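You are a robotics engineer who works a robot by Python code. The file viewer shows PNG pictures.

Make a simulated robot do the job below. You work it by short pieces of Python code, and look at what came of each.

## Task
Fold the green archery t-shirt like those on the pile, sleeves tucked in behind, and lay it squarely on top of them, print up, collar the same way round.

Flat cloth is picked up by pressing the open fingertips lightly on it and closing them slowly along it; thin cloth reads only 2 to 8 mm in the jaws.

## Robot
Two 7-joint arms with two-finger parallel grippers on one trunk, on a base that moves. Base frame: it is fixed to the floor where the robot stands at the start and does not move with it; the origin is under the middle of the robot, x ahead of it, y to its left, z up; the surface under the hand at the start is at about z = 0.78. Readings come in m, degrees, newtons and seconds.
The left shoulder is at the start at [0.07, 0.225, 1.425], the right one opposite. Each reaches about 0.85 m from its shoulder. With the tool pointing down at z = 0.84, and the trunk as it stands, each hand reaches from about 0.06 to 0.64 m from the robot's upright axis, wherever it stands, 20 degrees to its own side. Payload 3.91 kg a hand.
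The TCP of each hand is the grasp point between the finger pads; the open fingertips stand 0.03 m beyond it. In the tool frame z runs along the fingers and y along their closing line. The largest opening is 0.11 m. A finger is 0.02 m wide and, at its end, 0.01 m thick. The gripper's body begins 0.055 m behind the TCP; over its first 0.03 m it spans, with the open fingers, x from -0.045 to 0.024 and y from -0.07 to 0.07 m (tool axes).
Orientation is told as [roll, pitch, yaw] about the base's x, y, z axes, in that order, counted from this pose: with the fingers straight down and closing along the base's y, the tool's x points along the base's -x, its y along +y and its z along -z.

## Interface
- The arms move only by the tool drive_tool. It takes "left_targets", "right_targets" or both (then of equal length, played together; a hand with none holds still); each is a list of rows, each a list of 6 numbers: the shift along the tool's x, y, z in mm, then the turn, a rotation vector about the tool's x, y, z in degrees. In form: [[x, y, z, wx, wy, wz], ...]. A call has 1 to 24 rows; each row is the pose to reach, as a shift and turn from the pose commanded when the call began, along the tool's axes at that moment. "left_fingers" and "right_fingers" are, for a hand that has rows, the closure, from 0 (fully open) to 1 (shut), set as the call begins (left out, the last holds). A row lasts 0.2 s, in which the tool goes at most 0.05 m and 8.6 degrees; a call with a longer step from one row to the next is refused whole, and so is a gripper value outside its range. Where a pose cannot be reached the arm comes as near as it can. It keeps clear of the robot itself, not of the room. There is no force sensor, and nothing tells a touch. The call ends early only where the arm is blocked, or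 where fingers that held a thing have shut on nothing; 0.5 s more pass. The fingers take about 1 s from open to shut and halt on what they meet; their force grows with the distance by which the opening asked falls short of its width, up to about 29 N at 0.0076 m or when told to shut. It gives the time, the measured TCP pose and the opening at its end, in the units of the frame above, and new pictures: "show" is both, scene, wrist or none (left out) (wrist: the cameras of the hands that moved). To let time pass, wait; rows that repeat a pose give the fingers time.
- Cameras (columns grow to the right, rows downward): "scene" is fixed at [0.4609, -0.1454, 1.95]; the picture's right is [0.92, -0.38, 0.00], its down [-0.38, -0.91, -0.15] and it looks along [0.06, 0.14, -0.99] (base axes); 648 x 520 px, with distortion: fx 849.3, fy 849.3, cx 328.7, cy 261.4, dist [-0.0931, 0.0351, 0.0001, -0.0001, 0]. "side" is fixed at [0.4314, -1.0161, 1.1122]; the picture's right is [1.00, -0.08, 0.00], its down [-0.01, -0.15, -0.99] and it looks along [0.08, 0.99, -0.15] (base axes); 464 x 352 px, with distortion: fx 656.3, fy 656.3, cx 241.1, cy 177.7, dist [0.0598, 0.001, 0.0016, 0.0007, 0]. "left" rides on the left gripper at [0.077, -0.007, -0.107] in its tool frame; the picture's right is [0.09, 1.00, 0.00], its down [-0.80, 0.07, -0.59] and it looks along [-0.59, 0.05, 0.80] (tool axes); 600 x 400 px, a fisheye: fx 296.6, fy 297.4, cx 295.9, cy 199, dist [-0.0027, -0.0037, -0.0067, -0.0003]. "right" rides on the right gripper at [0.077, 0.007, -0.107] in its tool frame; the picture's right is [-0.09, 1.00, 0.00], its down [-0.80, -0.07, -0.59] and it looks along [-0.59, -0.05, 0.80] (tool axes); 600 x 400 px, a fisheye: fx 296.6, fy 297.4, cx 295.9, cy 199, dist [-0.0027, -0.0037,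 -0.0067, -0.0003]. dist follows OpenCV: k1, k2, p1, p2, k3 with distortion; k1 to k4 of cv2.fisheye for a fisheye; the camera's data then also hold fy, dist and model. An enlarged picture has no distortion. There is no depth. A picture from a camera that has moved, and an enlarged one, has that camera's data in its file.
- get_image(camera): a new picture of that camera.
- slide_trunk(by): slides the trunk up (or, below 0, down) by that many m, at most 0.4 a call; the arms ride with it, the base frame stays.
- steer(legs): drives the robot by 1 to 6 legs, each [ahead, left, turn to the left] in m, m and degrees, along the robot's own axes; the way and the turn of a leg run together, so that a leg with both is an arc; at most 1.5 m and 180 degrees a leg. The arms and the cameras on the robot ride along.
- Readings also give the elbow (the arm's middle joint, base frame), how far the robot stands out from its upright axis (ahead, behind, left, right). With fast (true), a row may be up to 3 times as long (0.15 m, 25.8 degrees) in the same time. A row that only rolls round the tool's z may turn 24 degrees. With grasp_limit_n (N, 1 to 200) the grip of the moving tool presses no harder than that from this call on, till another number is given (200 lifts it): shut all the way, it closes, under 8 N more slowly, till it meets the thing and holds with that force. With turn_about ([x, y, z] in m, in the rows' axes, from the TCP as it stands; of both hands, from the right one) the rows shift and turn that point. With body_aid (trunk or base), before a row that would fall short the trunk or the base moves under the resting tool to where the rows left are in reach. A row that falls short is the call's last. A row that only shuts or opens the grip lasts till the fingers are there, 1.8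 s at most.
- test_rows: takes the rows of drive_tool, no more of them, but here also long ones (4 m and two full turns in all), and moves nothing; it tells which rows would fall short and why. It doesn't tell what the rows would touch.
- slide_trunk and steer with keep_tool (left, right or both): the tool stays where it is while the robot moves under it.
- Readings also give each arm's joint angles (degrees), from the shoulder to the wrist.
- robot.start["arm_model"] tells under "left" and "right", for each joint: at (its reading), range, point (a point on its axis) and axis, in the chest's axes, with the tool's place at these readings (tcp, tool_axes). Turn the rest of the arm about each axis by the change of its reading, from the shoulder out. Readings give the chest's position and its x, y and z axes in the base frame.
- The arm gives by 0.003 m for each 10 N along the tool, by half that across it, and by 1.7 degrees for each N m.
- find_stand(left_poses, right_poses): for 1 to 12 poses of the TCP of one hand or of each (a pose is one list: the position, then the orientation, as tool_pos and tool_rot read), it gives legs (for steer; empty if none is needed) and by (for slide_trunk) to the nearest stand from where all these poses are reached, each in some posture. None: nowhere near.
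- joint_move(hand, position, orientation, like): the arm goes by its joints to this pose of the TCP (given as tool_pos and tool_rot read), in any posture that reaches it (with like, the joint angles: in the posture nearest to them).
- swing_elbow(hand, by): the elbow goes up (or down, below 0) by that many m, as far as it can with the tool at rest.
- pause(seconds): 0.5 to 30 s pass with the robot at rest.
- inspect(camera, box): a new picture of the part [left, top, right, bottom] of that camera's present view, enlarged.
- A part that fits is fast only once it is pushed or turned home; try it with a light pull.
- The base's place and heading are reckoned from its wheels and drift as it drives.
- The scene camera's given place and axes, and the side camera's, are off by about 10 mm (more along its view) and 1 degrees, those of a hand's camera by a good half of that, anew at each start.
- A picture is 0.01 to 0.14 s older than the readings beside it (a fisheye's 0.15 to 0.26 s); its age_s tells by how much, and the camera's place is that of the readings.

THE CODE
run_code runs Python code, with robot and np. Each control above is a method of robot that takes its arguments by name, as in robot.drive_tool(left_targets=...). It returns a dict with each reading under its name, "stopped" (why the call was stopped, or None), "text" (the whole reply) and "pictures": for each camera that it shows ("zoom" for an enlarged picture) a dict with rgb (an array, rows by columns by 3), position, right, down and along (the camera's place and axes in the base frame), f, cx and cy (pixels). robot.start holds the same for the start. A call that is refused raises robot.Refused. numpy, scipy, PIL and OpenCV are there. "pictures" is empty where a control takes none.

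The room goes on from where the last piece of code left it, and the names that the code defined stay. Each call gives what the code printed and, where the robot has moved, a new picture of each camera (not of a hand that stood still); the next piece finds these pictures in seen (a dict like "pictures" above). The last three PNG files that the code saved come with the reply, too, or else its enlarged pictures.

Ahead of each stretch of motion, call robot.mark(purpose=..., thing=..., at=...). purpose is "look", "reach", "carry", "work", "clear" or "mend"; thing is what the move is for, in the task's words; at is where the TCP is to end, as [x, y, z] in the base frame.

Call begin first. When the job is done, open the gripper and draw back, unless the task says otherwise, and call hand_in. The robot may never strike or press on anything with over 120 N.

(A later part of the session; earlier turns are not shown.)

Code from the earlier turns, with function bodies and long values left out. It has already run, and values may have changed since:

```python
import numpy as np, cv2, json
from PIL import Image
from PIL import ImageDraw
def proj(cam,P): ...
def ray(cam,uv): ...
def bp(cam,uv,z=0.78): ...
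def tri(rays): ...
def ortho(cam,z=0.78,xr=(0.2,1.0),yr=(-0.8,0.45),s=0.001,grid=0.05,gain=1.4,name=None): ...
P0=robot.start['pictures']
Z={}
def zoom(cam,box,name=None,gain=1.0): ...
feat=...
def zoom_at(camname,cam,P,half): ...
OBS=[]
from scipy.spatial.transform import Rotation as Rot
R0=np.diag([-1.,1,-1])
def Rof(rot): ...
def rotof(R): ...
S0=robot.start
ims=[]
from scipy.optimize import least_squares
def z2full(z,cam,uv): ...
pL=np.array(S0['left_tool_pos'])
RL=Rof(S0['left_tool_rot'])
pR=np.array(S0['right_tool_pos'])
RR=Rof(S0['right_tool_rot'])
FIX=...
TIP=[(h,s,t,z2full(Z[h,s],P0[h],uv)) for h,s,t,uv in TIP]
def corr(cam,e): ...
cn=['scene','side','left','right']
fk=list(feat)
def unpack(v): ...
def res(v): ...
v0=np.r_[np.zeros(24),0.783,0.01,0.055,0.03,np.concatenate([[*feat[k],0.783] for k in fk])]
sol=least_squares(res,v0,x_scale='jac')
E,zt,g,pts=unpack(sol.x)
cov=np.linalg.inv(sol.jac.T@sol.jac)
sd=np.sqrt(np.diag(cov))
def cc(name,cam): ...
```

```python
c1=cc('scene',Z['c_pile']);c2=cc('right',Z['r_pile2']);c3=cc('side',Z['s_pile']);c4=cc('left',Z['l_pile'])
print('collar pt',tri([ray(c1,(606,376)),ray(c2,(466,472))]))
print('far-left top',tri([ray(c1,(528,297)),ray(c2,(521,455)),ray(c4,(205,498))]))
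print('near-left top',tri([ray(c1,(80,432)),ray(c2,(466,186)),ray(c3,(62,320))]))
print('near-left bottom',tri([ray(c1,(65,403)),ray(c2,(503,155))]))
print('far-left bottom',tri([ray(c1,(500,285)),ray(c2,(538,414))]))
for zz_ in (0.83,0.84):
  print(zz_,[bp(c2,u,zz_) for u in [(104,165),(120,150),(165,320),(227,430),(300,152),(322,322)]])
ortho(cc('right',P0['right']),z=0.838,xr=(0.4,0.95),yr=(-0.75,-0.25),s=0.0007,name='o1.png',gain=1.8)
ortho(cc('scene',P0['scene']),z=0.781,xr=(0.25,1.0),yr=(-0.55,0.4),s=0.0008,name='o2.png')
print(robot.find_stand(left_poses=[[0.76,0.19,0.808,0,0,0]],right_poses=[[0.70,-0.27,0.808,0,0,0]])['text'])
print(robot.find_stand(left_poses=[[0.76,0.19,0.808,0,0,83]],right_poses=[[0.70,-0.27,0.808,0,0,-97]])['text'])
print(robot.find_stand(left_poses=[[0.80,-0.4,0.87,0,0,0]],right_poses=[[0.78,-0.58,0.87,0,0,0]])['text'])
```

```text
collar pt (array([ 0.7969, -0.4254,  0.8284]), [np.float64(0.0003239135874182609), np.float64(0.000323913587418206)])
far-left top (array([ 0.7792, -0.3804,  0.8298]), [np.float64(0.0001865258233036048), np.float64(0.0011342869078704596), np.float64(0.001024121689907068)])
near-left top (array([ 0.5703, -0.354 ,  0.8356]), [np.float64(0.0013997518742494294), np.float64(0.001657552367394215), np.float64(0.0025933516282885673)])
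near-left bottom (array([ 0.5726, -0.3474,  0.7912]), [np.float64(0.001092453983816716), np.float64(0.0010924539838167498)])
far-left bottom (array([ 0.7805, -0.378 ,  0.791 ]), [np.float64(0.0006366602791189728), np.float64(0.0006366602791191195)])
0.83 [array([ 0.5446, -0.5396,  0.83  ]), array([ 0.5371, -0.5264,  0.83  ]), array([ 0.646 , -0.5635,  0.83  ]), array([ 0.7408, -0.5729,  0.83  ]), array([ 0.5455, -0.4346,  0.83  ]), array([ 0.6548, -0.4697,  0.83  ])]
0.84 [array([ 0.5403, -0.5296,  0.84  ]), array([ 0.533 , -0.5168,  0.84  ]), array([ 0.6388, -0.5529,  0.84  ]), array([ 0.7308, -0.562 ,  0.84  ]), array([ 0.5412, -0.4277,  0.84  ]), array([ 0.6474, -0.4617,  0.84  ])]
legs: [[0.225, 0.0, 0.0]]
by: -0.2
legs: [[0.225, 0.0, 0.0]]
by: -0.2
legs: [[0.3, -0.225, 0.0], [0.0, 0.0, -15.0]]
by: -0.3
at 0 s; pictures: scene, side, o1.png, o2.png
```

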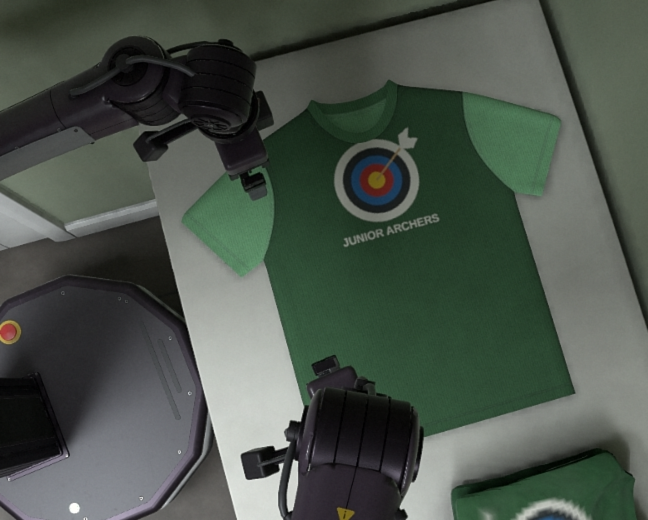

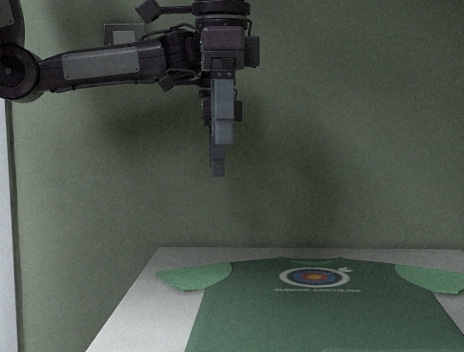

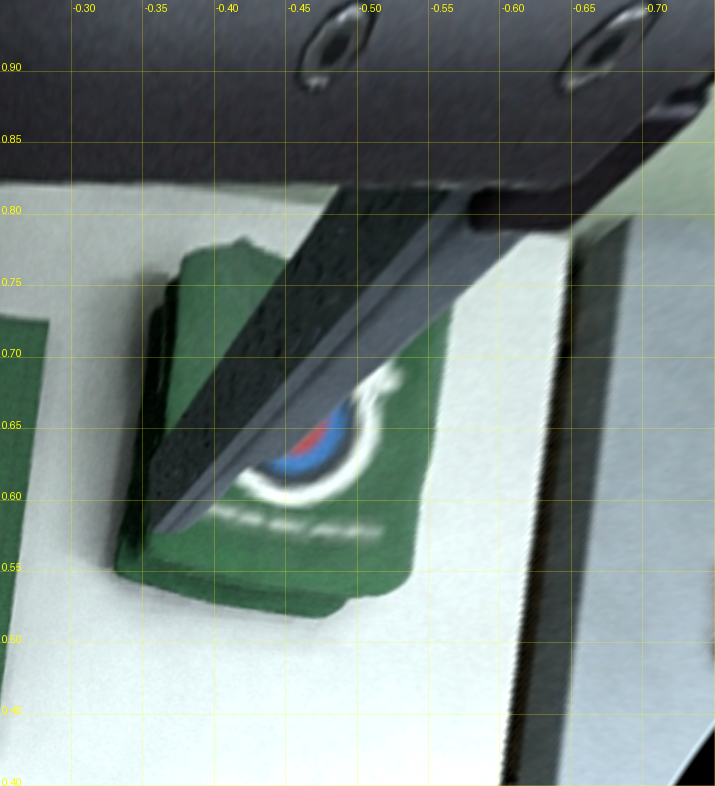

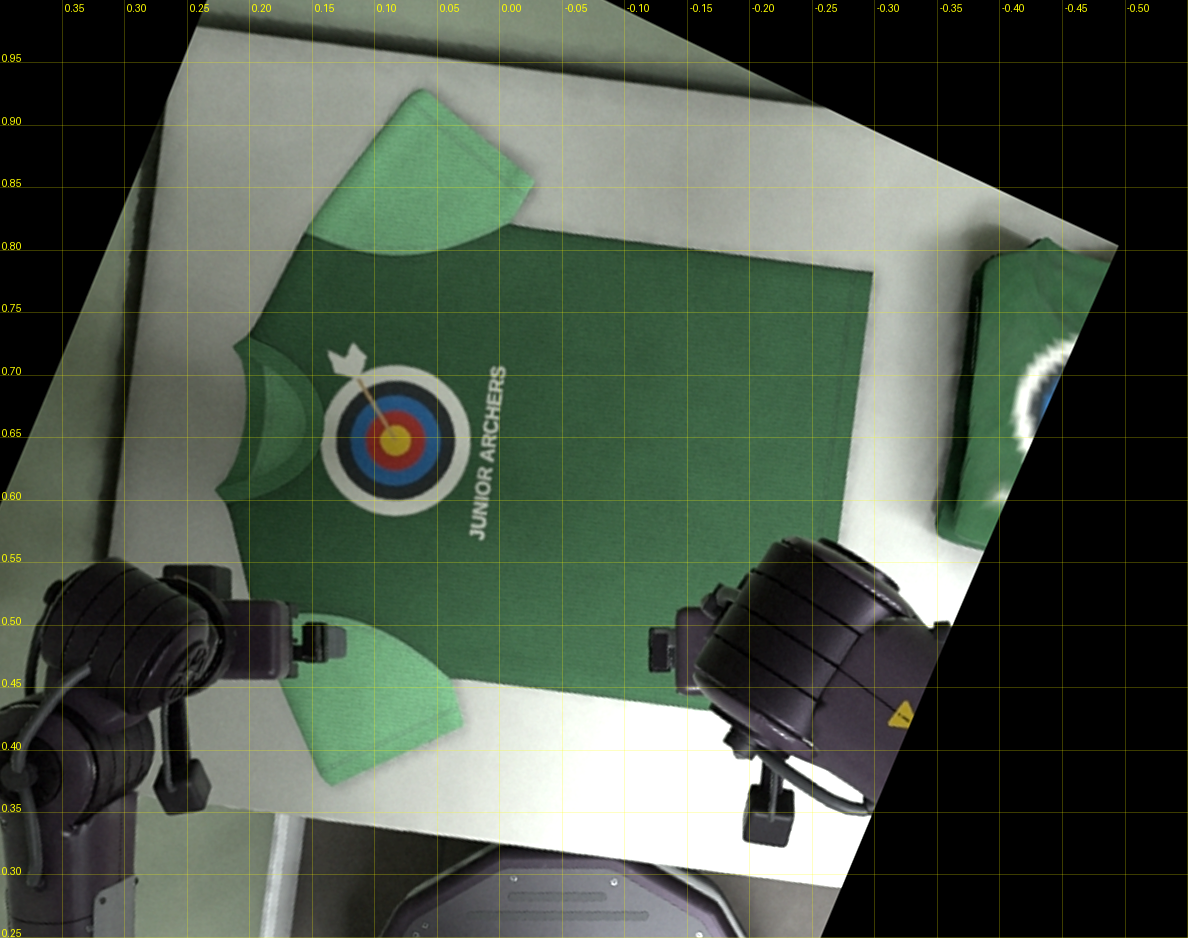

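```python
AM=S0['arm_model']
def fk_arm(h,q):
    m=AM[h];R=np.eye(3);t=np.zeros(3);pts_=[]
    for i in range(7):
        a=np.array(m['axis'][i]);a=a/np.linalg.norm(a);p=np.array(m['point'][i])
        pts_.append(R@p+t)
        Ri=cv2.Rodrigues(a*np.radians(q[i]-m['at'][i]))[0]
        t=R@(p-Ri@p)+t;R=R@Ri
    return R@np.array(m['tcp'])+t,R@np.array(m['tool_axes']).T,np.array(pts_)
for h in('left','right'):
    print(fk_arm(h,AM[h]['at'])[:2]);print(fk_arm(h,[0,0,0,0,0,0,0]))
def ik(h,p,R,q0,w=1e-4,margin=3):
    rg=np.array(AM[h]['range']);lo=rg[:,0]+margin;hi=rg[:,1]-margin;q0=np.clip(q0,lo+.01,hi-.01)
    def f(q):
        a,B,_=fk_arm(h,q);return np.r_[a-p,0.2*cv2.Rodrigues(B@R.T)[0].ravel(),w*np.radians(q-q0)]
    s=least_squares(f,q0,bounds=(lo,hi),max_nfev=80);return s.x,np.linalg.norm(s.fun[:6])
for dz in(0,-0.1,-0.2,-0.3,-0.4):
  for pitch in (0,-20,-40):
    out=[]
    for h,y in(('left',0.22),('right',-0.22)):
        q=np.array(AM[h]['at']);best=0
        for x in np.arange(0.5,0.95,0.01):
            q,e=ik(h,np.array([x-0.0056,y,0.808-1.4247-dz]),Rof([0,pitch,0]),q)
            if e<0.001:best=x;qb=q.copy()
            else:break
        out.append((round(best,2),qb.round(0)))
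    print(dz,pitch,out)
```

```text
(array([ 0.4751,  0.1472, -0.4298]), array([[-1.    ,  0.0014,  0.0063],
       [ 0.0013,  1.    , -0.0009],
       [-0.0063, -0.0009, -1.    ]]))
(array([ 0.0678,  0.2253, -0.8497]), array([[-1.    ,  0.0001,  0.004 ],
       [ 0.    ,  1.    , -0.0009],
       [-0.004 , -0.0009, -1.    ]]), array([[ 0.0643,  0.156 ,  0.0003],
       [ 0.0643,  0.226 ,  0.0003],
       [ 0.0647,  0.226 , -0.0897],
       [ 0.0855,  0.2258, -0.2996],
       [ 0.0667,  0.2256, -0.5847],
       [ 0.067 ,  0.2255, -0.6597],
       [ 0.0673,  0.2254, -0.7147]]))
(array([ 0.4676, -0.1983, -0.3436]), array([[-1.    ,  0.0005,  0.0061],
       [ 0.0005,  1.    , -0.0008],
       [-0.0061, -0.0008, -1.    ]]))
(array([ 0.0676, -0.2245, -0.8494]), array([[-1.    , -0.    ,  0.0041],
       [-0.    ,  1.    , -0.0007],
       [-0.0041, -0.0007, -1.    ]]), array([[ 0.0643, -0.154 ,  0.0006],
       [ 0.0643, -0.224 ,  0.0007],
       [ 0.0646, -0.224 , -0.0894],
       [ 0.0854, -0.2241, -0.2993],
       [ 0.0665, -0.2243, -0.5844],
       [ 0.0669, -0.2244, -0.6594],
       [ 0.0671, -0.2244, -0.7144]]))
0 0 [(np.float64(0.57), array([ 39.,  -1.,   0.,  19.,   1., -58.,  -1.])), (np.float64(0.55), array([  55.,    0., -131.,   10.,  -43.,   26.,  124.]))]
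0 -20 [(np.float64(0.63), array([ 44.,  -0.,  -1.,   7.,   0., -32.,   1.])), (np.float64(0.62), array([  52.,    1., -123.,    7.,  -27.,   12.,  121.]))]
0 -40 [(np.float64(0.65), array([ 33.,  -0.,  -1.,  20.,   1., -13.,   1.])), (np.float64(0.65), array([  48.,    9., -108.,   19.,   -5.,   -8.,  109.]))]
-0.1 0 [(np.float64(0.64), array([ 49.,  -1.,   1.,  19.,   4., -69.,  -4.])), (np.float64(0.62), array([  67.,   -0., -144.,   12.,  -46.,   40.,  131.]))]
-0.1 -20 [(np.float64(0.7), array([ 50.,   0.,  -3.,  17.,  -3., -47.,   5.])), (np.float64(0.69), array([  64.,    0., -133.,    8.,  -33.,   22.,  129.]))]
-0.1 -40 [(np.float64(0.74), array([ 52.,  -0.,  -1.,   7.,   0., -19.,   1.])), (np.float64(0.73), array([  61.,    9., -112.,   21.,  -16.,   -4.,  114.]))]
-0.2 0 [(np.float64(0.69), array([ 63.,  -0.,  -0.,  13.,  -1., -76.,   1.])), (np.float64(0.65), array([  79.,    2., -134.,   18.,  -61.,   36.,  120.]))]
-0.2 -20 [(np.float64(0.75), array([ 62.,   1.,  -6.,  13.,  -8., -54.,  11.])), (np.float64(0.73), array([  78.,    4., -132.,   19.,  -41.,   23.,  128.]))]
-0.2 -40 [(np.float64(0.79), array([ 54.,  -0.,  -1.,  20.,  -0., -35.,   2.])), (np.float64(0.79), array([  70.,    1., -135.,    9.,  -21.,   14.,  134.]))]
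-0.3 0 [(0, array([  70.,    1., -135.,    9.,  -21.,   14.,  134.])), (np.float64(0.67), array([  90.,    2., -138.,   21.,  -69.,   44.,  118.]))]
-0.3 -20 [(np.float64(0.78), array([ 70.,  -1.,   1.,  14.,   3., -64.,  -2.])), (np.float64(0.76), array([  85.,   -1., -142.,   11.,  -46.,   38.,  129.]))]
-0.3 -40 [(np.float64(0.83), array([ 70.,   1.,  -8.,  10.,  -6., -39.,  11.])), (np.float64(0.82), array([  82.,    3., -132.,   15.,  -30.,   16.,  130.]))]
-0.4 0 [(0, array([  82.,    3., -132.,   15.,  -30.,   16.,  130.])), (np.float64(0.67), array([ 102.,    2., -142.,   26.,  -76.,   51.,  115.]))]
-0.4 -20 [(0, array([ 102.,    2., -142.,   26.,  -76.,   51.,  115.])), (np.float64(0.76), array([  95.,    1., -134.,   14.,  -60.,   37.,  119.]))]
-0.4 -40 [(np.float64(0.85), array([ 80.,  -0.,  -1.,   7.,   0., -47.,   1.])), (np.float64(0.84), array([  89.,   -0., -144.,    9.,  -31.,   30.,  138.]))]
at 0 s; pictures: none, as the robot has not moved
```

```python
from scipy.spatial.transform import Slerp
from scipy.interpolate import PchipInterpolator
TH=np.radians(-7.4);RT=Rot.from_euler('z',TH).as_matrix()
def W(u,v,z): return RT@np.array([u,v,z],float)
def U(p): return RT.T@np.array(p,float)
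def Ror(psi,tau=0,lean=0): return RT@Rot.from_euler('x',lean,degrees=True).as_matrix()@Rot.from_euler('y',-tau,degrees=True).as_matrix()@Rot.from_euler('z',psi,degrees=True).as_matrix()@R0
def pose(u,v,z,psi,tau=0,lean=0):
    # (u,v,z) is the fingertip point in the table frame
    R=Ror(psi,tau,lean);return W(u,v,z)-0.03*R[:,2],R
for k in fk:print(k,U(pts[k]))
CMD={}
def sync(r,hands=('left','right')):
    for h in hands:CMD[h]=(np.array(r[h+'_tool_pos'],float),Rof(r[h+'_tool_rot']))
sync(S0);LAST=S0
def rows_of(h,poses,base=None):
    p0,Rc=base or CMD[h]
    return [[float(x) for x in np.r_[Rc.T@(p-p0)*1000,np.degrees(Rot.from_matrix(Rc.T@R).as_rotvec())]] for p,R in poses]
def line(a,b,n,ease=True):
    sl=Slerp([0,1],Rot.from_matrix([a[1],b[1]]));t=np.arange(1,n+1)/n
    if ease:t=0.5*t+0.5*(1-np.cos(np.pi*t))/2
    return [(a[0]+(b[0]-a[0])*s,sl(min(s,1)).as_matrix()) for s in t]
def spline(keys,n,ts=None):
    K=np.array(keys,float)
    if ts is None:
        d=np.r_[0,np.cumsum(np.linalg.norm(np.diff(K[:,:3],axis=0),axis=1)+0.001*np.linalg.norm(np.diff(K[:,3:],axis=0),axis=1))];ts=d/d[-1]
    f=PchipInterpolator(ts,K);return [pose(*f(t)) for t in np.arange(1,n+1)/n]
def report(r):
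    print('t',r['time_s'],'stopped',r['stopped'],'out',r['stands out'],'chest',r['chest position'])
    for h in('left','right'):
        p=np.array(r[h+'_tool_pos']);R=Rof(r[h+'_tool_rot'])
        print(h,'tip',U(p+0.03*R[:,2]),'err mm',((p-CMD[h][0])*1000).round(1),'deg',np.degrees(Rot.from_matrix(R@CMD[h][1].T).magnitude()).round(1),'open',r[h+'_opening'],'q',r[h+'_joint angles'],'elb',r[h+'_elbow'])
def go(L=None,Rr=None,lf=None,rf=None,**kw):
    global LAST
    a=dict(kw)
    if L is not None:a['left_targets']=rows_of('left',L)
    if Rr is not None:a['right_targets']=rows_of('right',Rr)
    if lf is not None:a['left_fingers']=lf
    if rf is not None:a['right_fingers']=rf
    r=robot.drive_tool(**a);LAST=r
    if L is not None:CMD['left']=L[-1]
    if Rr is not None:CMD['right']=Rr[-1]
    report(r)
    if r['stopped']:print(r['text'])
    return r
def test(L=None,Rr=None):
    a={}
    if L is not None:a['left_targets']=rows_of('left',L)
    if Rr is not None:a['right_targets']=rows_of('right',Rr)
    r=robot.test_rows(**a);print(r['text']);return r
L=line(CMD['left'],pose(0.535,0.252,0.96,90),14);Rr=line(CMD['right'],pose(0.535,-0.178,0.96,90),14)
r=test(L,Rr);print(r.keys())
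def orthoT(cam,z=0.781,ur=(0.28,0.98),vr=(-0.62,0.42),s=0.001,grid=0.05,gain=1.4,name=None):
    c=dict(cam)
    for k in('position','right','down','along'):c[k]=RT.T@np.array(cam[k])
    return ortho(c,z,ur,vr,s,grid,gain,name)
zs=zoom('scene',[160,60,580,400]);orthoT(cc('scene',zs),ur=(0.3,0.96),vr=(-0.3,0.42),s=0.0007,name='o1.png')
```

```text
bull [0.632  0.1654 0.7826]
hemF [ 0.8148 -0.1956  0.7815]
hemN [ 0.45   -0.1956  0.7812]
pitN [0.4484 0.0972 0.7808]
pitF [0.8164 0.097  0.7809]
slvN [0.3513 0.1804 0.7818]
slvF [0.9141 0.1808 0.7813]
colN [0.5746 0.3048 0.7809]
colF [0.6904 0.3049 0.781 ]
every row is in reach
dict_keys(['stopped', 'text', 'every row is in reach', 'pictures'])
at 0 s; pictures: scene, side, o1.png
```

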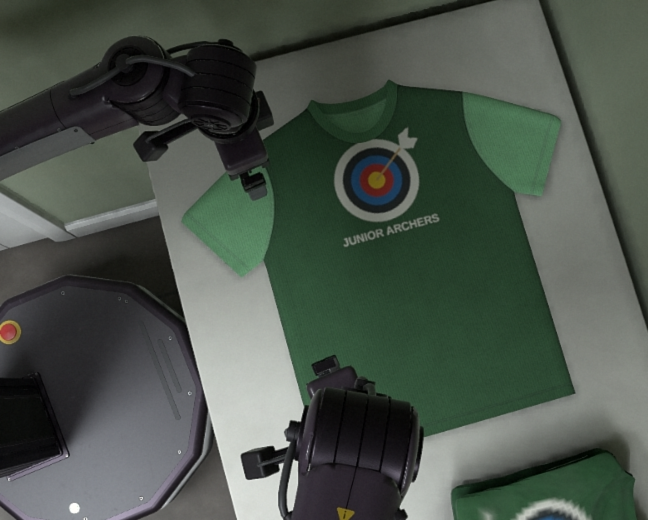

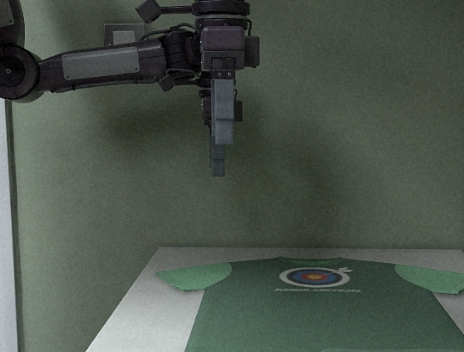

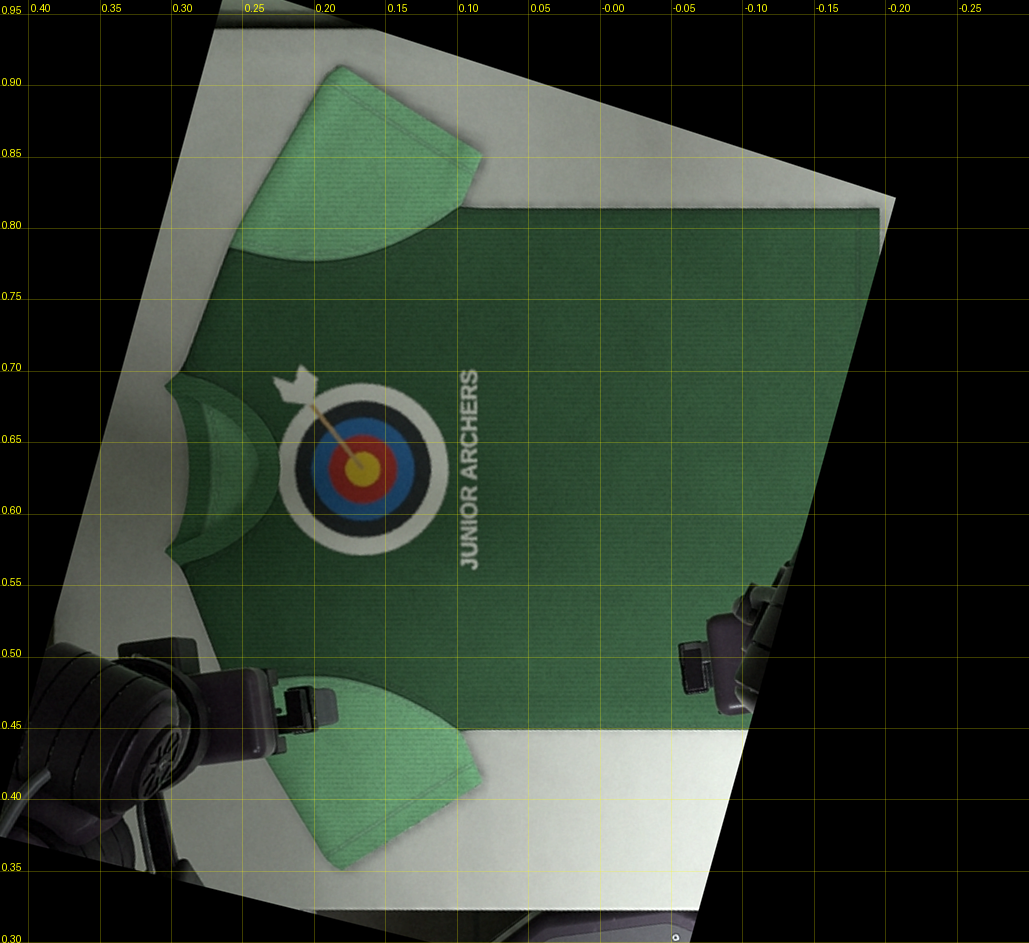

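```python
def track(h,poses,q,chest=(0.0056,-0.001,1.4247),hd=0,show=True,w=3e-4):
    Rb=Rot.from_euler('z',hd,degrees=True).as_matrix();out=[]
    for p,R in poses:
        q,e=ik(h,Rb.T@(p-np.array(chest)),Rb.T@R,np.array(q,float),w=w)
        el=Rb@fk_arm(h,q)[2][3]+chest
        out.append((q,e,el))
        if show:print(h,U(p+0.03*R[:,2]).round(3),'e',round(e*1000,1),q.round(0),'elb',U(el).round(2))
    return out
for h,v in(('left',0.258),('right',-0.178)):
    o=track(h,line(CMD[h],pose(0.535,v,0.96,90),5),AM[h]['at'],show=False)
    ks=[(0.535,0.78,0),(0.58,0.9,10),(0.65,0.99,20),(0.55,0.87,30),(0.41,0.795,40),(0.5,0.86,20),(0.605,0.78,0),(0.52,0.92,15),(0.40,0.99,25),(0.48,0.88,10),(0.605,0.79,0),(0.605,0.79,-15)]
    track(h,[pose(u,v,z,90,t) for u,z,t in ks],o[-1][0],chest=(0.0056,-0.001,1.4247-0.14))
```

```text
left [0.535 0.258 0.78 ] e 0.0 [ 23.  -2.  -5.  68.   4. -91.  84.] elb [0.18 0.24 1.02]
left [0.58  0.258 0.9  ] e 0.0 [ 28.  -1. -10.  80.  23. -98.  69.] elb [0.2  0.24 1.03]
left [0.65  0.258 0.99 ] e 0.0 [ 38.  -3.  -5.  77.   9. -95.  79.] elb [0.24 0.24 1.06]
left [0.55  0.258 0.87 ] e 0.0 [  6. -11.  -1.  99.  26. -74.  55.] elb [0.1  0.18 1.  ]
left [0.41  0.258 0.795] e 0.0 [-28. -18.  11. 114. -11. -47.  72.] elb [-0.06  0.13  1.02]
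left [0.5   0.258 0.86 ] e 0.0 [  2.  -2.  -4. 103.   5. -86.  80.] elb [0.07 0.23 0.99]
left [0.605 0.258 0.78 ] e 0.0 [ 41.  -3.  -4.  41.  -1. -82.  88.] elb [0.25 0.24 1.07]
left [0.52  0.258 0.92 ] e 0.0 [  15.   -9.    9.  100.  -37. -102.  111.] elb [0.14 0.2  1.  ]
left [0.4   0.258 0.99 ] e 0.0 [  -7.  -19.   11.  136.  -32. -104.   95.] elb [0.04 0.14 1.  ]
left [0.48  0.258 0.88 ] e 0.0 [   7.   -4.    1.  103.  -13. -101.   94.] elb [0.1  0.22 0.99]
left [0.605 0.258 0.79 ] e 0.0 [ 40.  -2.  -4.  43.  -7. -84.  94.] elb [0.25 0.25 1.07]
left [0.605 0.258 0.79 ] e 16.1 [ 61.  -4.  -3.   7.   0. -80.  88.] elb [0.31 0.24 1.16]
right [ 0.535 -0.178  0.78 ] e 0.0 [  82.   35. -121.   76.  -54.    2.   51.] elb [ 0.37 -0.34  1.24]
right [ 0.58  -0.178  0.9  ] e 0.0 [  88.   45. -105.   88.  -67.   -8.   50.] elb [ 0.35 -0.38  1.27]
right [ 0.65  -0.178  0.99 ] e 0.0 [ 93.  45. -98.  84. -71. -12.  45.] elb [ 0.35 -0.38  1.29]
right [ 0.55  -0.178  0.87 ] e 0.0 [  75.   58. -102.  108.  -47.  -39.   46.] elb [ 0.3  -0.43  1.24]
right [ 0.41  -0.178  0.795] e 0.0 [  53.   62. -124.  120.   31.  -59.   -4.] elb [ 0.25 -0.45  1.18]
right [ 0.5   -0.178  0.86 ] e 0.0 [ 49.  57. -69. 109. -67. -40.  45.] elb [ 0.27 -0.44  1.18]
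right [ 0.605 -0.178  0.78 ] e 0.0 [  75.   26. -108.   50.  -62.    5.   35.] elb [ 0.38 -0.29  1.21]
right [ 0.52  -0.178  0.92 ] e 0.0 [ 85.  56. -99. 108. -70. -20.  58.] elb [ 0.31 -0.42  1.27]
right [ 0.4   -0.178  0.99 ] e 13.2 [  96.   65. -102.  141.  -81.  -27.   82.] elb [ 0.27 -0.46  1.3 ]
right [ 0.48  -0.178  0.88 ] e 0.0 [  82.   55. -103.  109.  -68.  -19.   59.] elb [ 0.31 -0.42  1.26]
right [ 0.605 -0.178  0.79 ] e 0.0 [  72.   27. -100.   50.  -66.   -1.   32.] elb [ 0.37 -0.3   1.2 ]
right [ 0.605 -0.178  0.79 ] e 7.0 [  74.    4. -144.   19.  -62.   51.   37.] elb [ 0.38 -0.19  1.19]
at 0 s; pictures: none, as the robot has not moved
```

```python
robot.mark(purpose='reach',thing='green archery t-shirt, near side fold line',at=[float(x) for x in pose(0.535,0.258,0.779,90)[0]])
L=line(CMD['left'],pose(0.535,0.258,0.96,90),13);Rr=line(CMD['right'],pose(0.535,-0.178,0.96,90),13)
r=go(L,Rr,lf=0.545,rf=0.545)
r=robot.slide_trunk(by=-0.14);sync(r);report(r);LAST=r
```

```text
t 3.8 stopped None out [0.62, 0.26, 0.28, 0.48] chest [0.0064, -0.0008, 1.4241]
left tip [0.5331 0.2585 0.9604] err mm [-1.7  0.8  0.4] deg 0.3 open 0.0497 q [21.8, -1.2, -6.1, 76.1, 8.2, -97.9, 80.8] elb [0.2, 0.216, 1.153]
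right tip [ 0.5335 -0.1774  0.9614] err mm [-1.3  0.8  1.4] deg 0.3 open 0.0497 q [92.4, 37.0, -127.3, 85.2, -54.2, 4.6, 56.8] elb [0.319, -0.393, 1.423]
t 6.0 stopped None out [0.62, 0.26, 0.28, 0.48] chest [0.0055, -0.0008, 1.2844]
left tip [0.5333 0.2593 0.8215] err mm [0. 0. 0.] deg 0.0 open 0.0497 q [21.9, -1.4, -5.1, 76.1, 4.4, -97.9, 83.7] elb [0.2, 0.216, 1.014]
right tip [ 0.5328 -0.1774  0.8219] err mm [0. 0. 0.] deg 0.0 open 0.0497 q [92.5, 37.0, -127.5, 85.2, -54.1, 4.7, 56.4] elb [0.319, -0.393, 1.283]
at 6 s; pictures: scene, right, left, side
```

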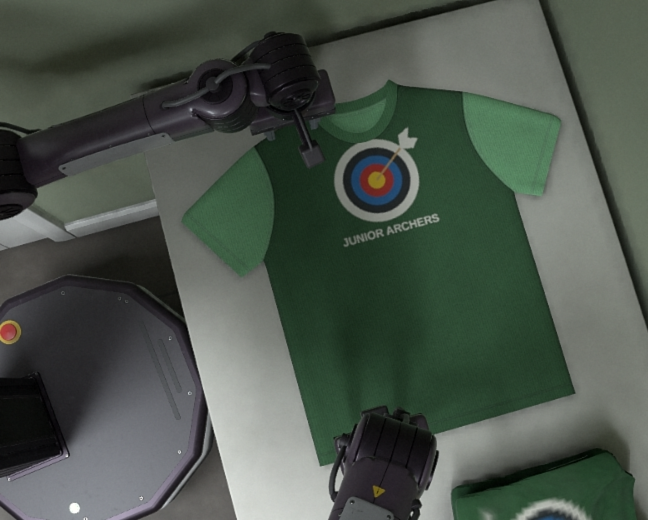

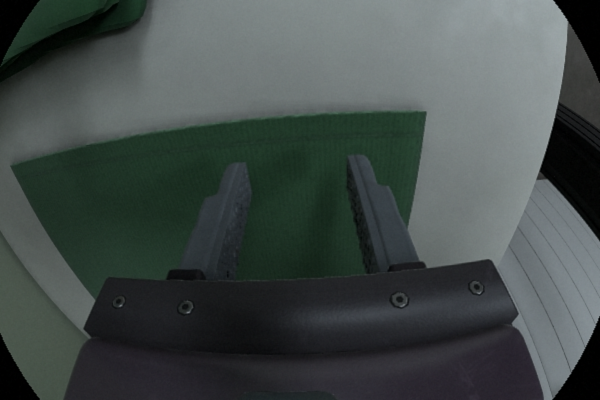

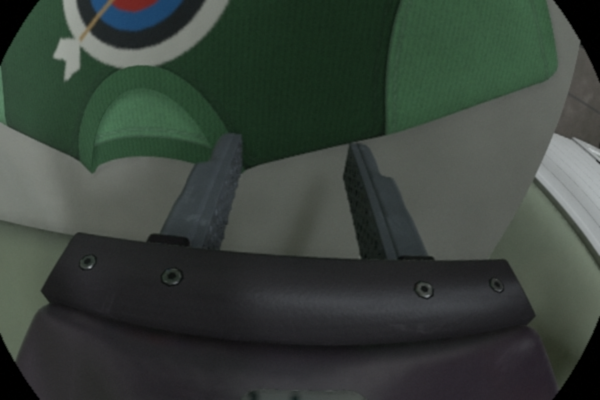

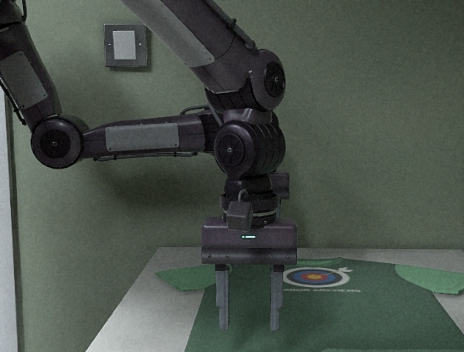

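```python
P1={k:dict(v) for k,v in seen.items()};S1=LAST
tiles=[];FZ1={}
for c,k in [('right','hemN'),('right','hemF'),('left','bull'),('left','colF'),('left','slvN'),('scene','hemN')]:
    z=zoom_at(c,cc(c,P1[c]),pts[k],45)
    if z is None: tiles.append(np.zeros((300,300,3),np.uint8));continue
    x,y=pts[k][:2];FZ1[c,k]=(z,x,y)
    tiles.append(np.array(ortho(cc(c,z),z=0.7813,xr=(x-0.015,x+0.015),yr=(y-0.015,y+0.015),s=0.0001,grid=0,gain=1.8))[:300,:300])
T=Image.fromarray(np.hstack(tiles));D=ImageDraw.Draw(T,'RGBA')
for i in range(0,1800,50):D.line([(i,0),(i,300)],fill=(255,0,0,200 if i%300==0 else 50))
for i in range(0,300,50):D.line([(0,i),(1800,i)],fill=(255,0,0,50))
T.save('tiles.png')
zoom('right',[340,80,450,190],'r_hem',2.5)
```

```text
at 6 s; pictures: tiles.png, r_hem.png
```

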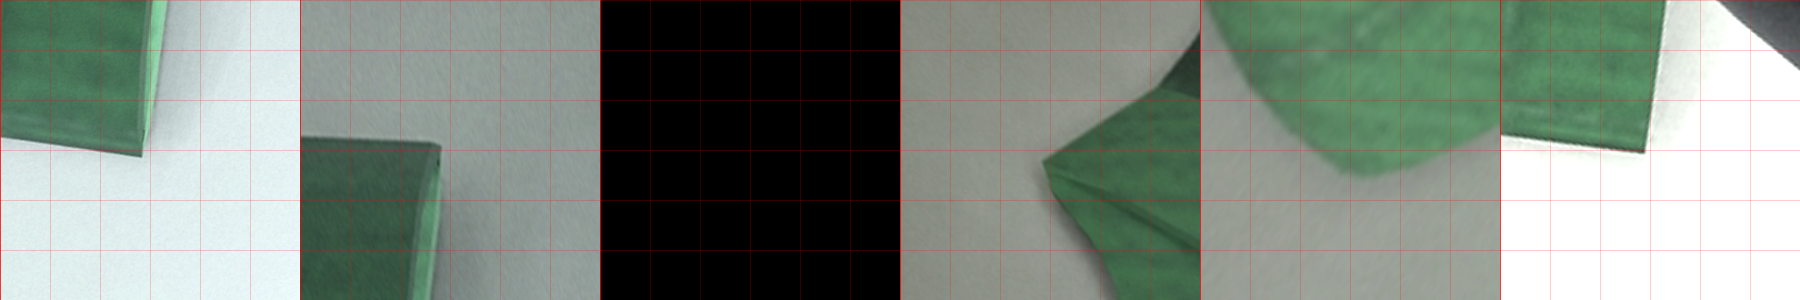

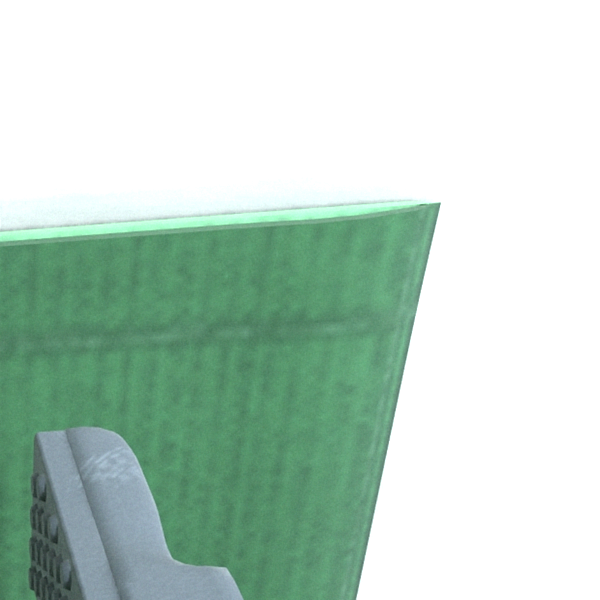

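```python
L=line(CMD['left'],pose(0.535,0.258,0.778,90),5);Rr=line(CMD['right'],pose(0.535,-0.179,0.778,90),5)
r=go(L,Rr)
zoom('side',[195,290,305,352],'s1',2.0)
```

```text
t 7.3 stopped None out [0.62, 0.26, 0.28, 0.46] chest [0.0029, -0.0004, 1.2856]
left tip [0.5349 0.2577 0.7816] err mm [-0.4 -0.2  3.6] deg 0.6 open 0.0497 q [21.9, -1.9, -4.6, 69.3, 4.3, -90.7, 83.0] elb [0.2, 0.213, 1.015]
right tip [ 0.5353 -0.1781  0.7823] err mm [0.3 0.8 4.3] deg 0.2 open 0.0497 q [84.8, 34.9, -124.6, 78.1, -52.1, 2.9, 52.8] elb [0.323, -0.383, 1.251]
at 7 s; pictures: scene, right, left, side, s1.png
```

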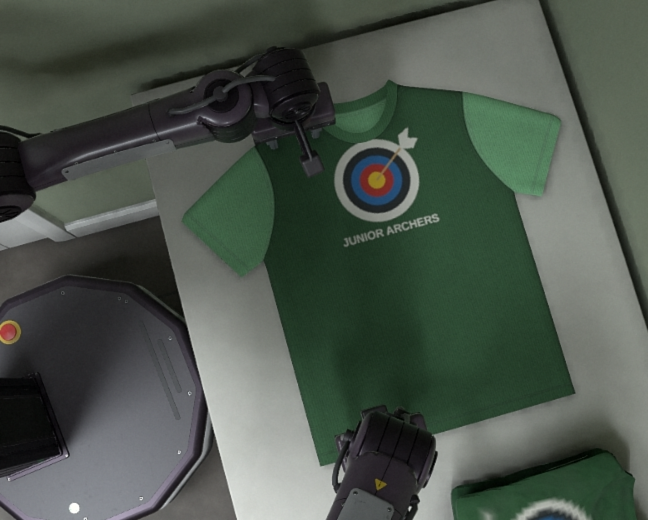

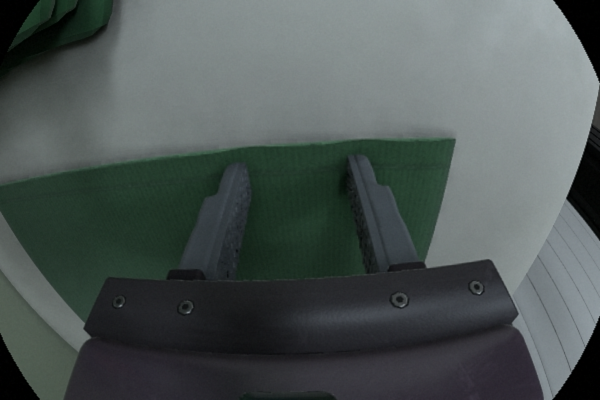

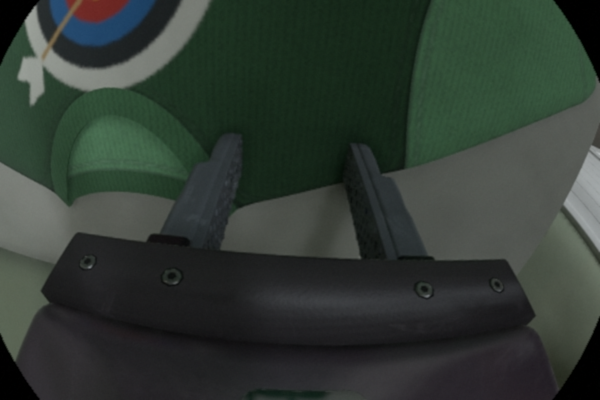

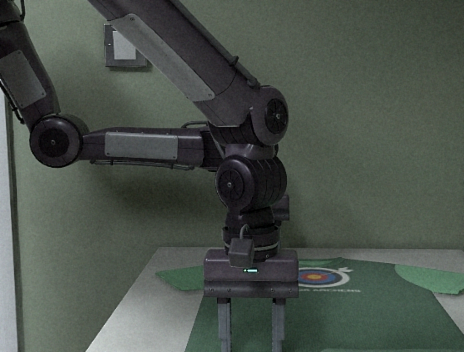

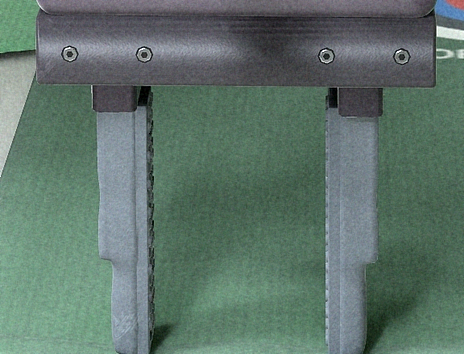

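```python
robot.mark(purpose='work',thing='green archery t-shirt, pinch the near fold line',at=[float(x) for x in pose(0.535,0.258,0.78,90)[0]])
r=go([pose(0.535,0.258,0.7793,90)],[pose(0.535,-0.179,0.7795,90)],lf=1,rf=1,grasp_limit_n=7.5)
zoom('right',[220,90,390,260],'r1',2.5);zoom('left',[210,90,380,260],'l1',2.5)
```

```text
t 8.6 stopped None out [0.62, 0.26, 0.28, 0.46] chest [0.004, -0.0006, 1.2852]
left tip [0.5358 0.2577 0.7817] err mm [ 0.5 -0.3  2.4] deg 0.6 open 0.0387 q [22.0, -1.9, -4.6, 69.3, 4.3, -90.9, 82.9] elb [0.201, 0.213, 1.015]
right tip [ 0.5362 -0.1781  0.7823] err mm [1.2 0.7 2.8] deg 0.2 open 0.0392 q [84.9, 35.1, -124.5, 78.3, -52.2, 2.8, 53.1] elb [0.323, -0.384, 1.251]
at 9 s; pictures: scene, right, left, side, r1.png, l1.png
```

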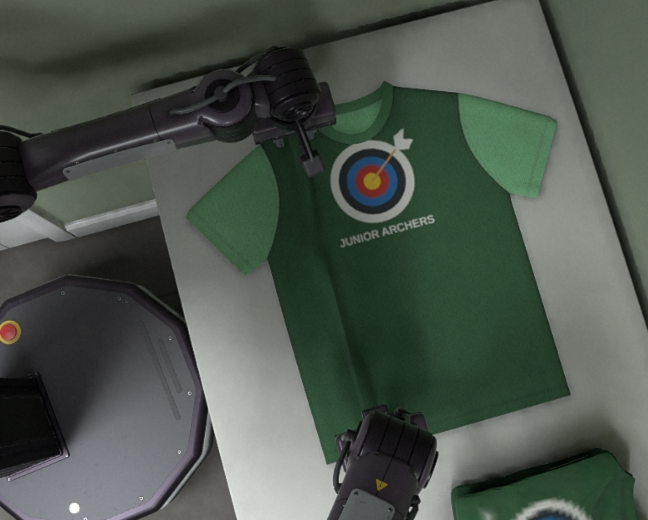

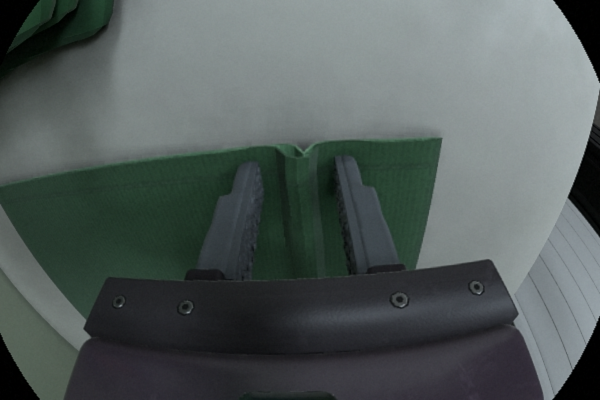

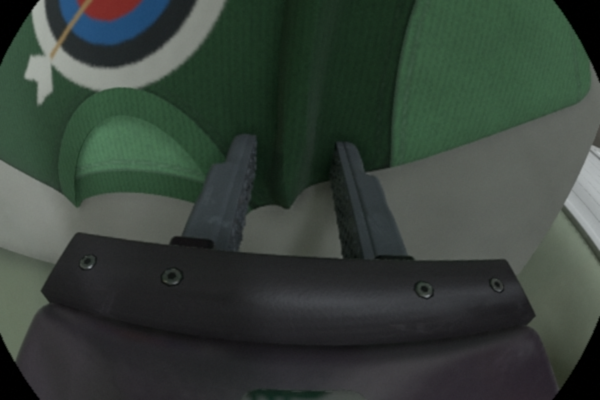

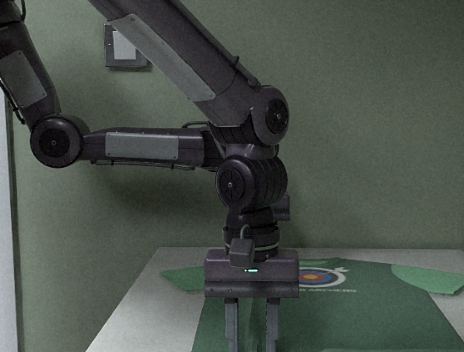

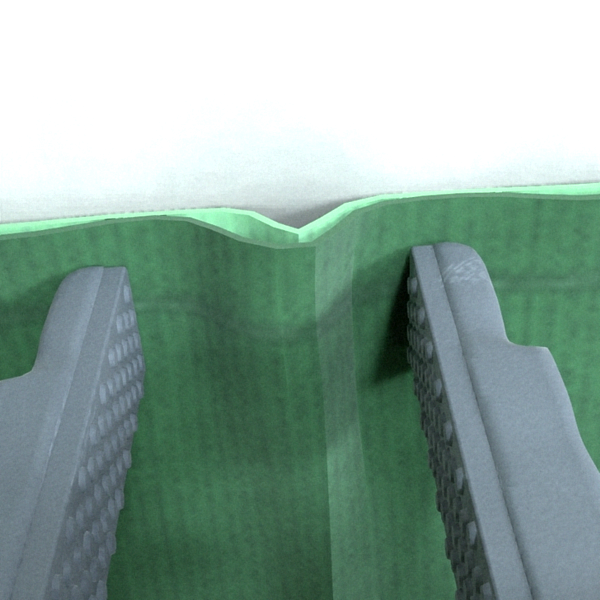

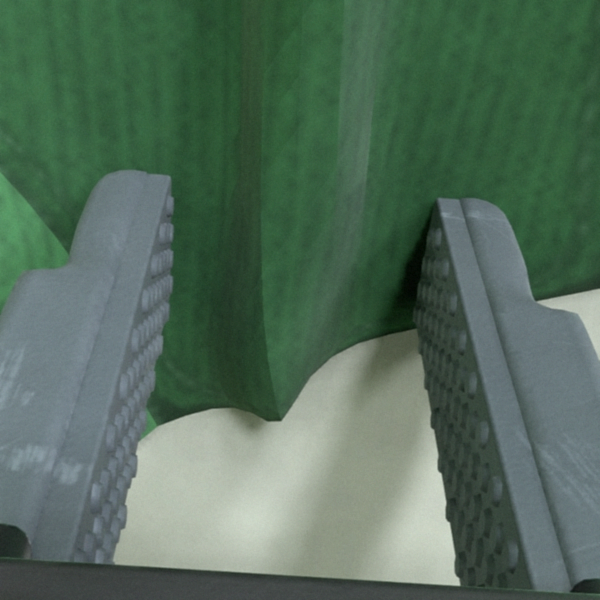

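```python
r=go([pose(0.535,0.258,0.780,90)],[pose(0.535,-0.179,0.7803,90)],lf=1,rf=1,grasp_limit_n=28)
zoom('right',[220,90,390,260],'r1',2.5);zoom('left',[210,90,380,260],'l1',2.5)
```

```text
t 11.8 stopped None out [0.62, 0.26, 0.28, 0.47] chest [0.0044, -0.0006, 1.2851]
left tip [0.5358 0.2577 0.7818] err mm [ 0.6 -0.4  1.8] deg 0.4 open 0.004 q [22.0, -1.8, -5.0, 69.4, 4.6, -90.9, 83.2] elb [0.201, 0.214, 1.015]
right tip [ 0.536  -0.1774  0.7825] err mm [1.  1.5 2.2] deg 0.4 open 0.0042 q [84.9, 35.2, -124.4, 78.7, -52.2, 2.3, 53.0] elb [0.323, -0.384, 1.251]
at 12 s; pictures: scene, right, left, side, r1.png, l1.png
```

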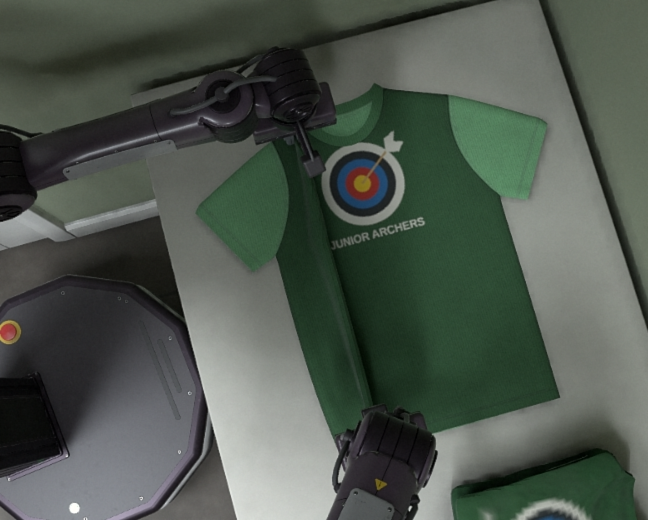

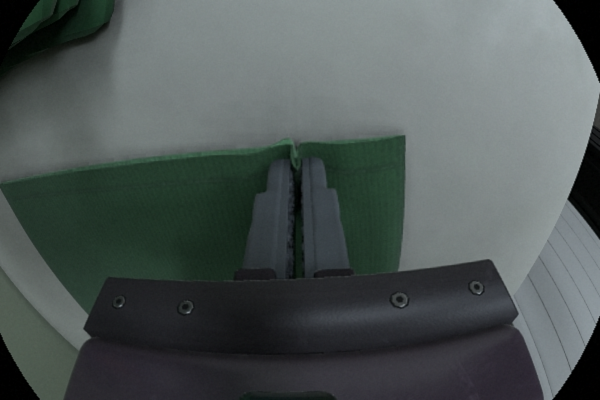

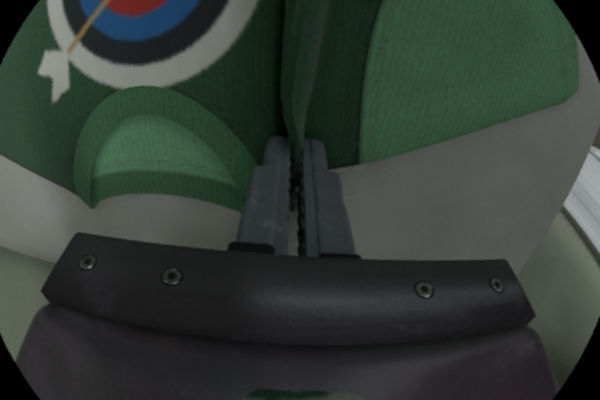

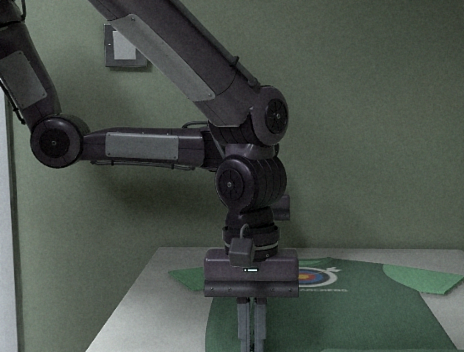

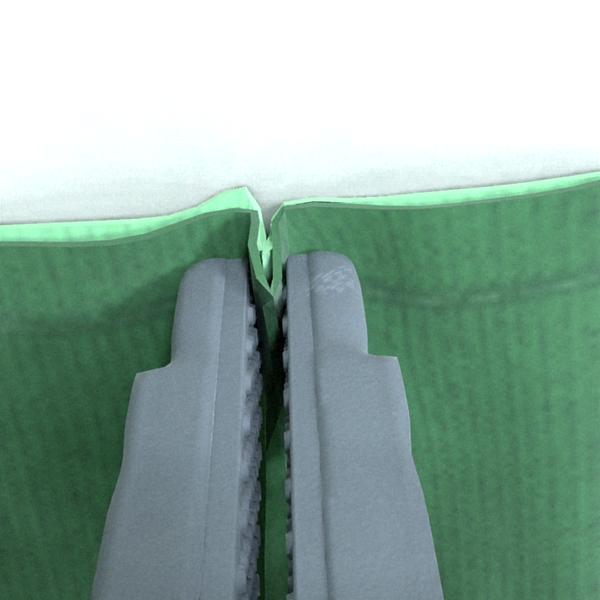

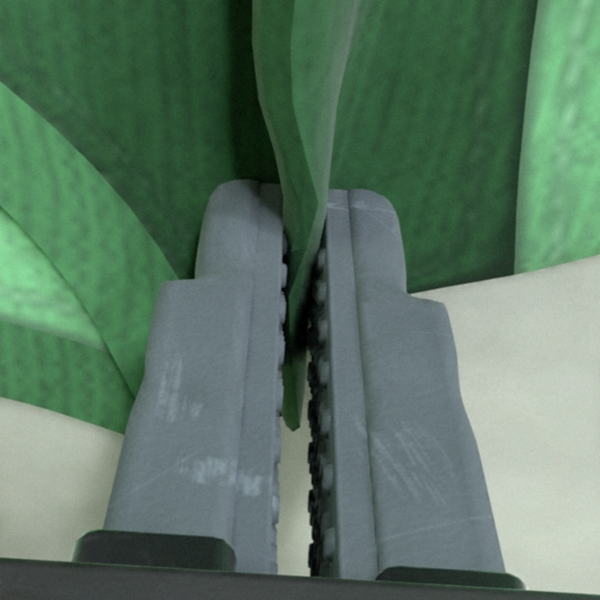

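```python
vL,vR=0.259,-0.181
keys=[(0.535,0.780,0),(0.55,0.84,3),(0.60,0.925,9),(0.655,0.972,15)]
L=spline([(u,vL if i else 0.258,z,90,t) for i,(u,z,t) in enumerate(keys)],13);Rr=spline([(u,vR if i else -0.179,z,90,t) for i,(u,z,t) in enumerate(keys)],13)
t_=test(L,Rr)
if 'every row' in t_['text']:
    robot.mark(purpose='work',thing='green archery t-shirt, fold the near side and sleeve in behind',at=[float(x) for x in L[-1][0]])
    r=go(L,Rr)
    zoom('side',[200,140,464,352],'s1',1.8)
```

```text
every row is in reach
t 15.0 stopped None out [0.72, 0.26, 0.28, 0.48] chest [0.0068, -0.001, 1.2839]
left tip [0.6544 0.2575 0.9722] err mm [-0.9 -1.3  0.2] deg 0.3 open 0.0037 q [40.5, -3.5, -4.4, 71.8, 6.4, -97.0, 81.7] elb [0.28, 0.205, 1.069]
right tip [ 0.6551 -0.1804  0.9713] err mm [ 0.2  0.7 -0.7] deg 0.2 open 0.004 q [105.1, 38.3, -119.7, 80.6, -61.9, 3.0, 50.8] elb [0.31, -0.397, 1.339]
at 15 s; pictures: scene, right, left, side, s1.png
```

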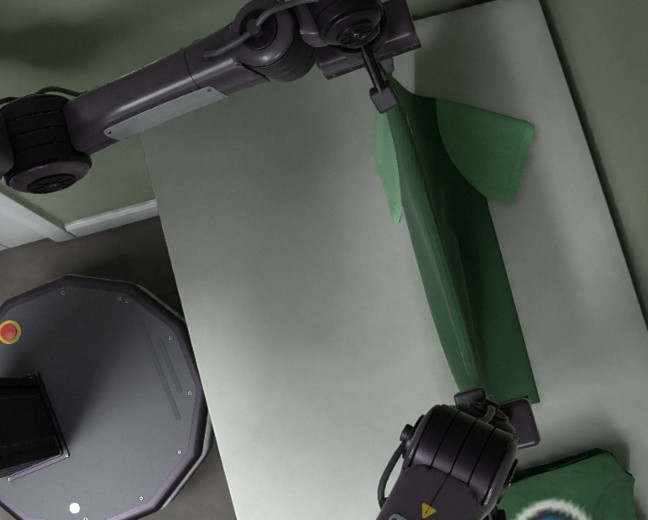

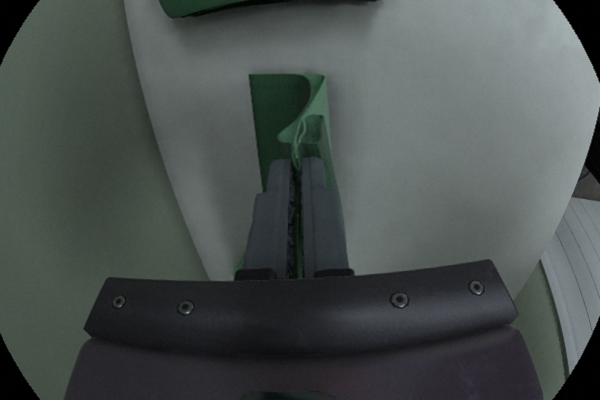

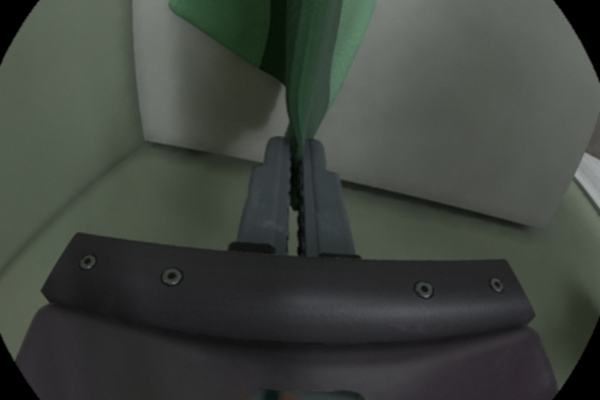

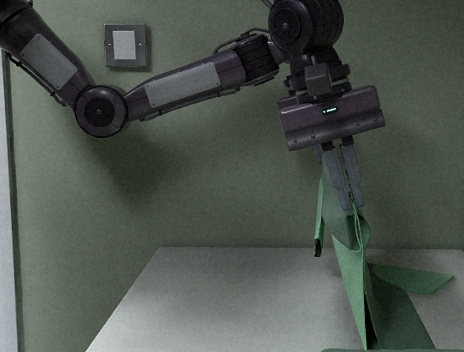

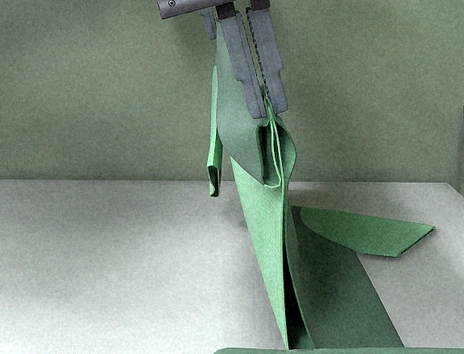

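```python
zs=zoom('side',[290,160,430,352],'s1',2.0);zr=zoom('right',[235,60,365,190],'r1',2.5);zc=zoom('scene',[340,50,560,420],'c1',1.8)
cs=cc('side',seen['side']);csc=cc('scene',seen['scene'])
print(U(tri([ray(cs,(318,256)),ray(csc,(397,222))])[0]))
for v in(0.18,0.1):
    o,d=ray(cs,(318,256));o=U(o);d=U(d);print(o+d*(v-o[1])/d[1])
```

```text
[0.6342 0.0911 0.8396]
[0.6394 0.18   0.8158]
[0.634  0.1    0.8371]
at 17 s; pictures: s1.png, r1.png, c1.png
```

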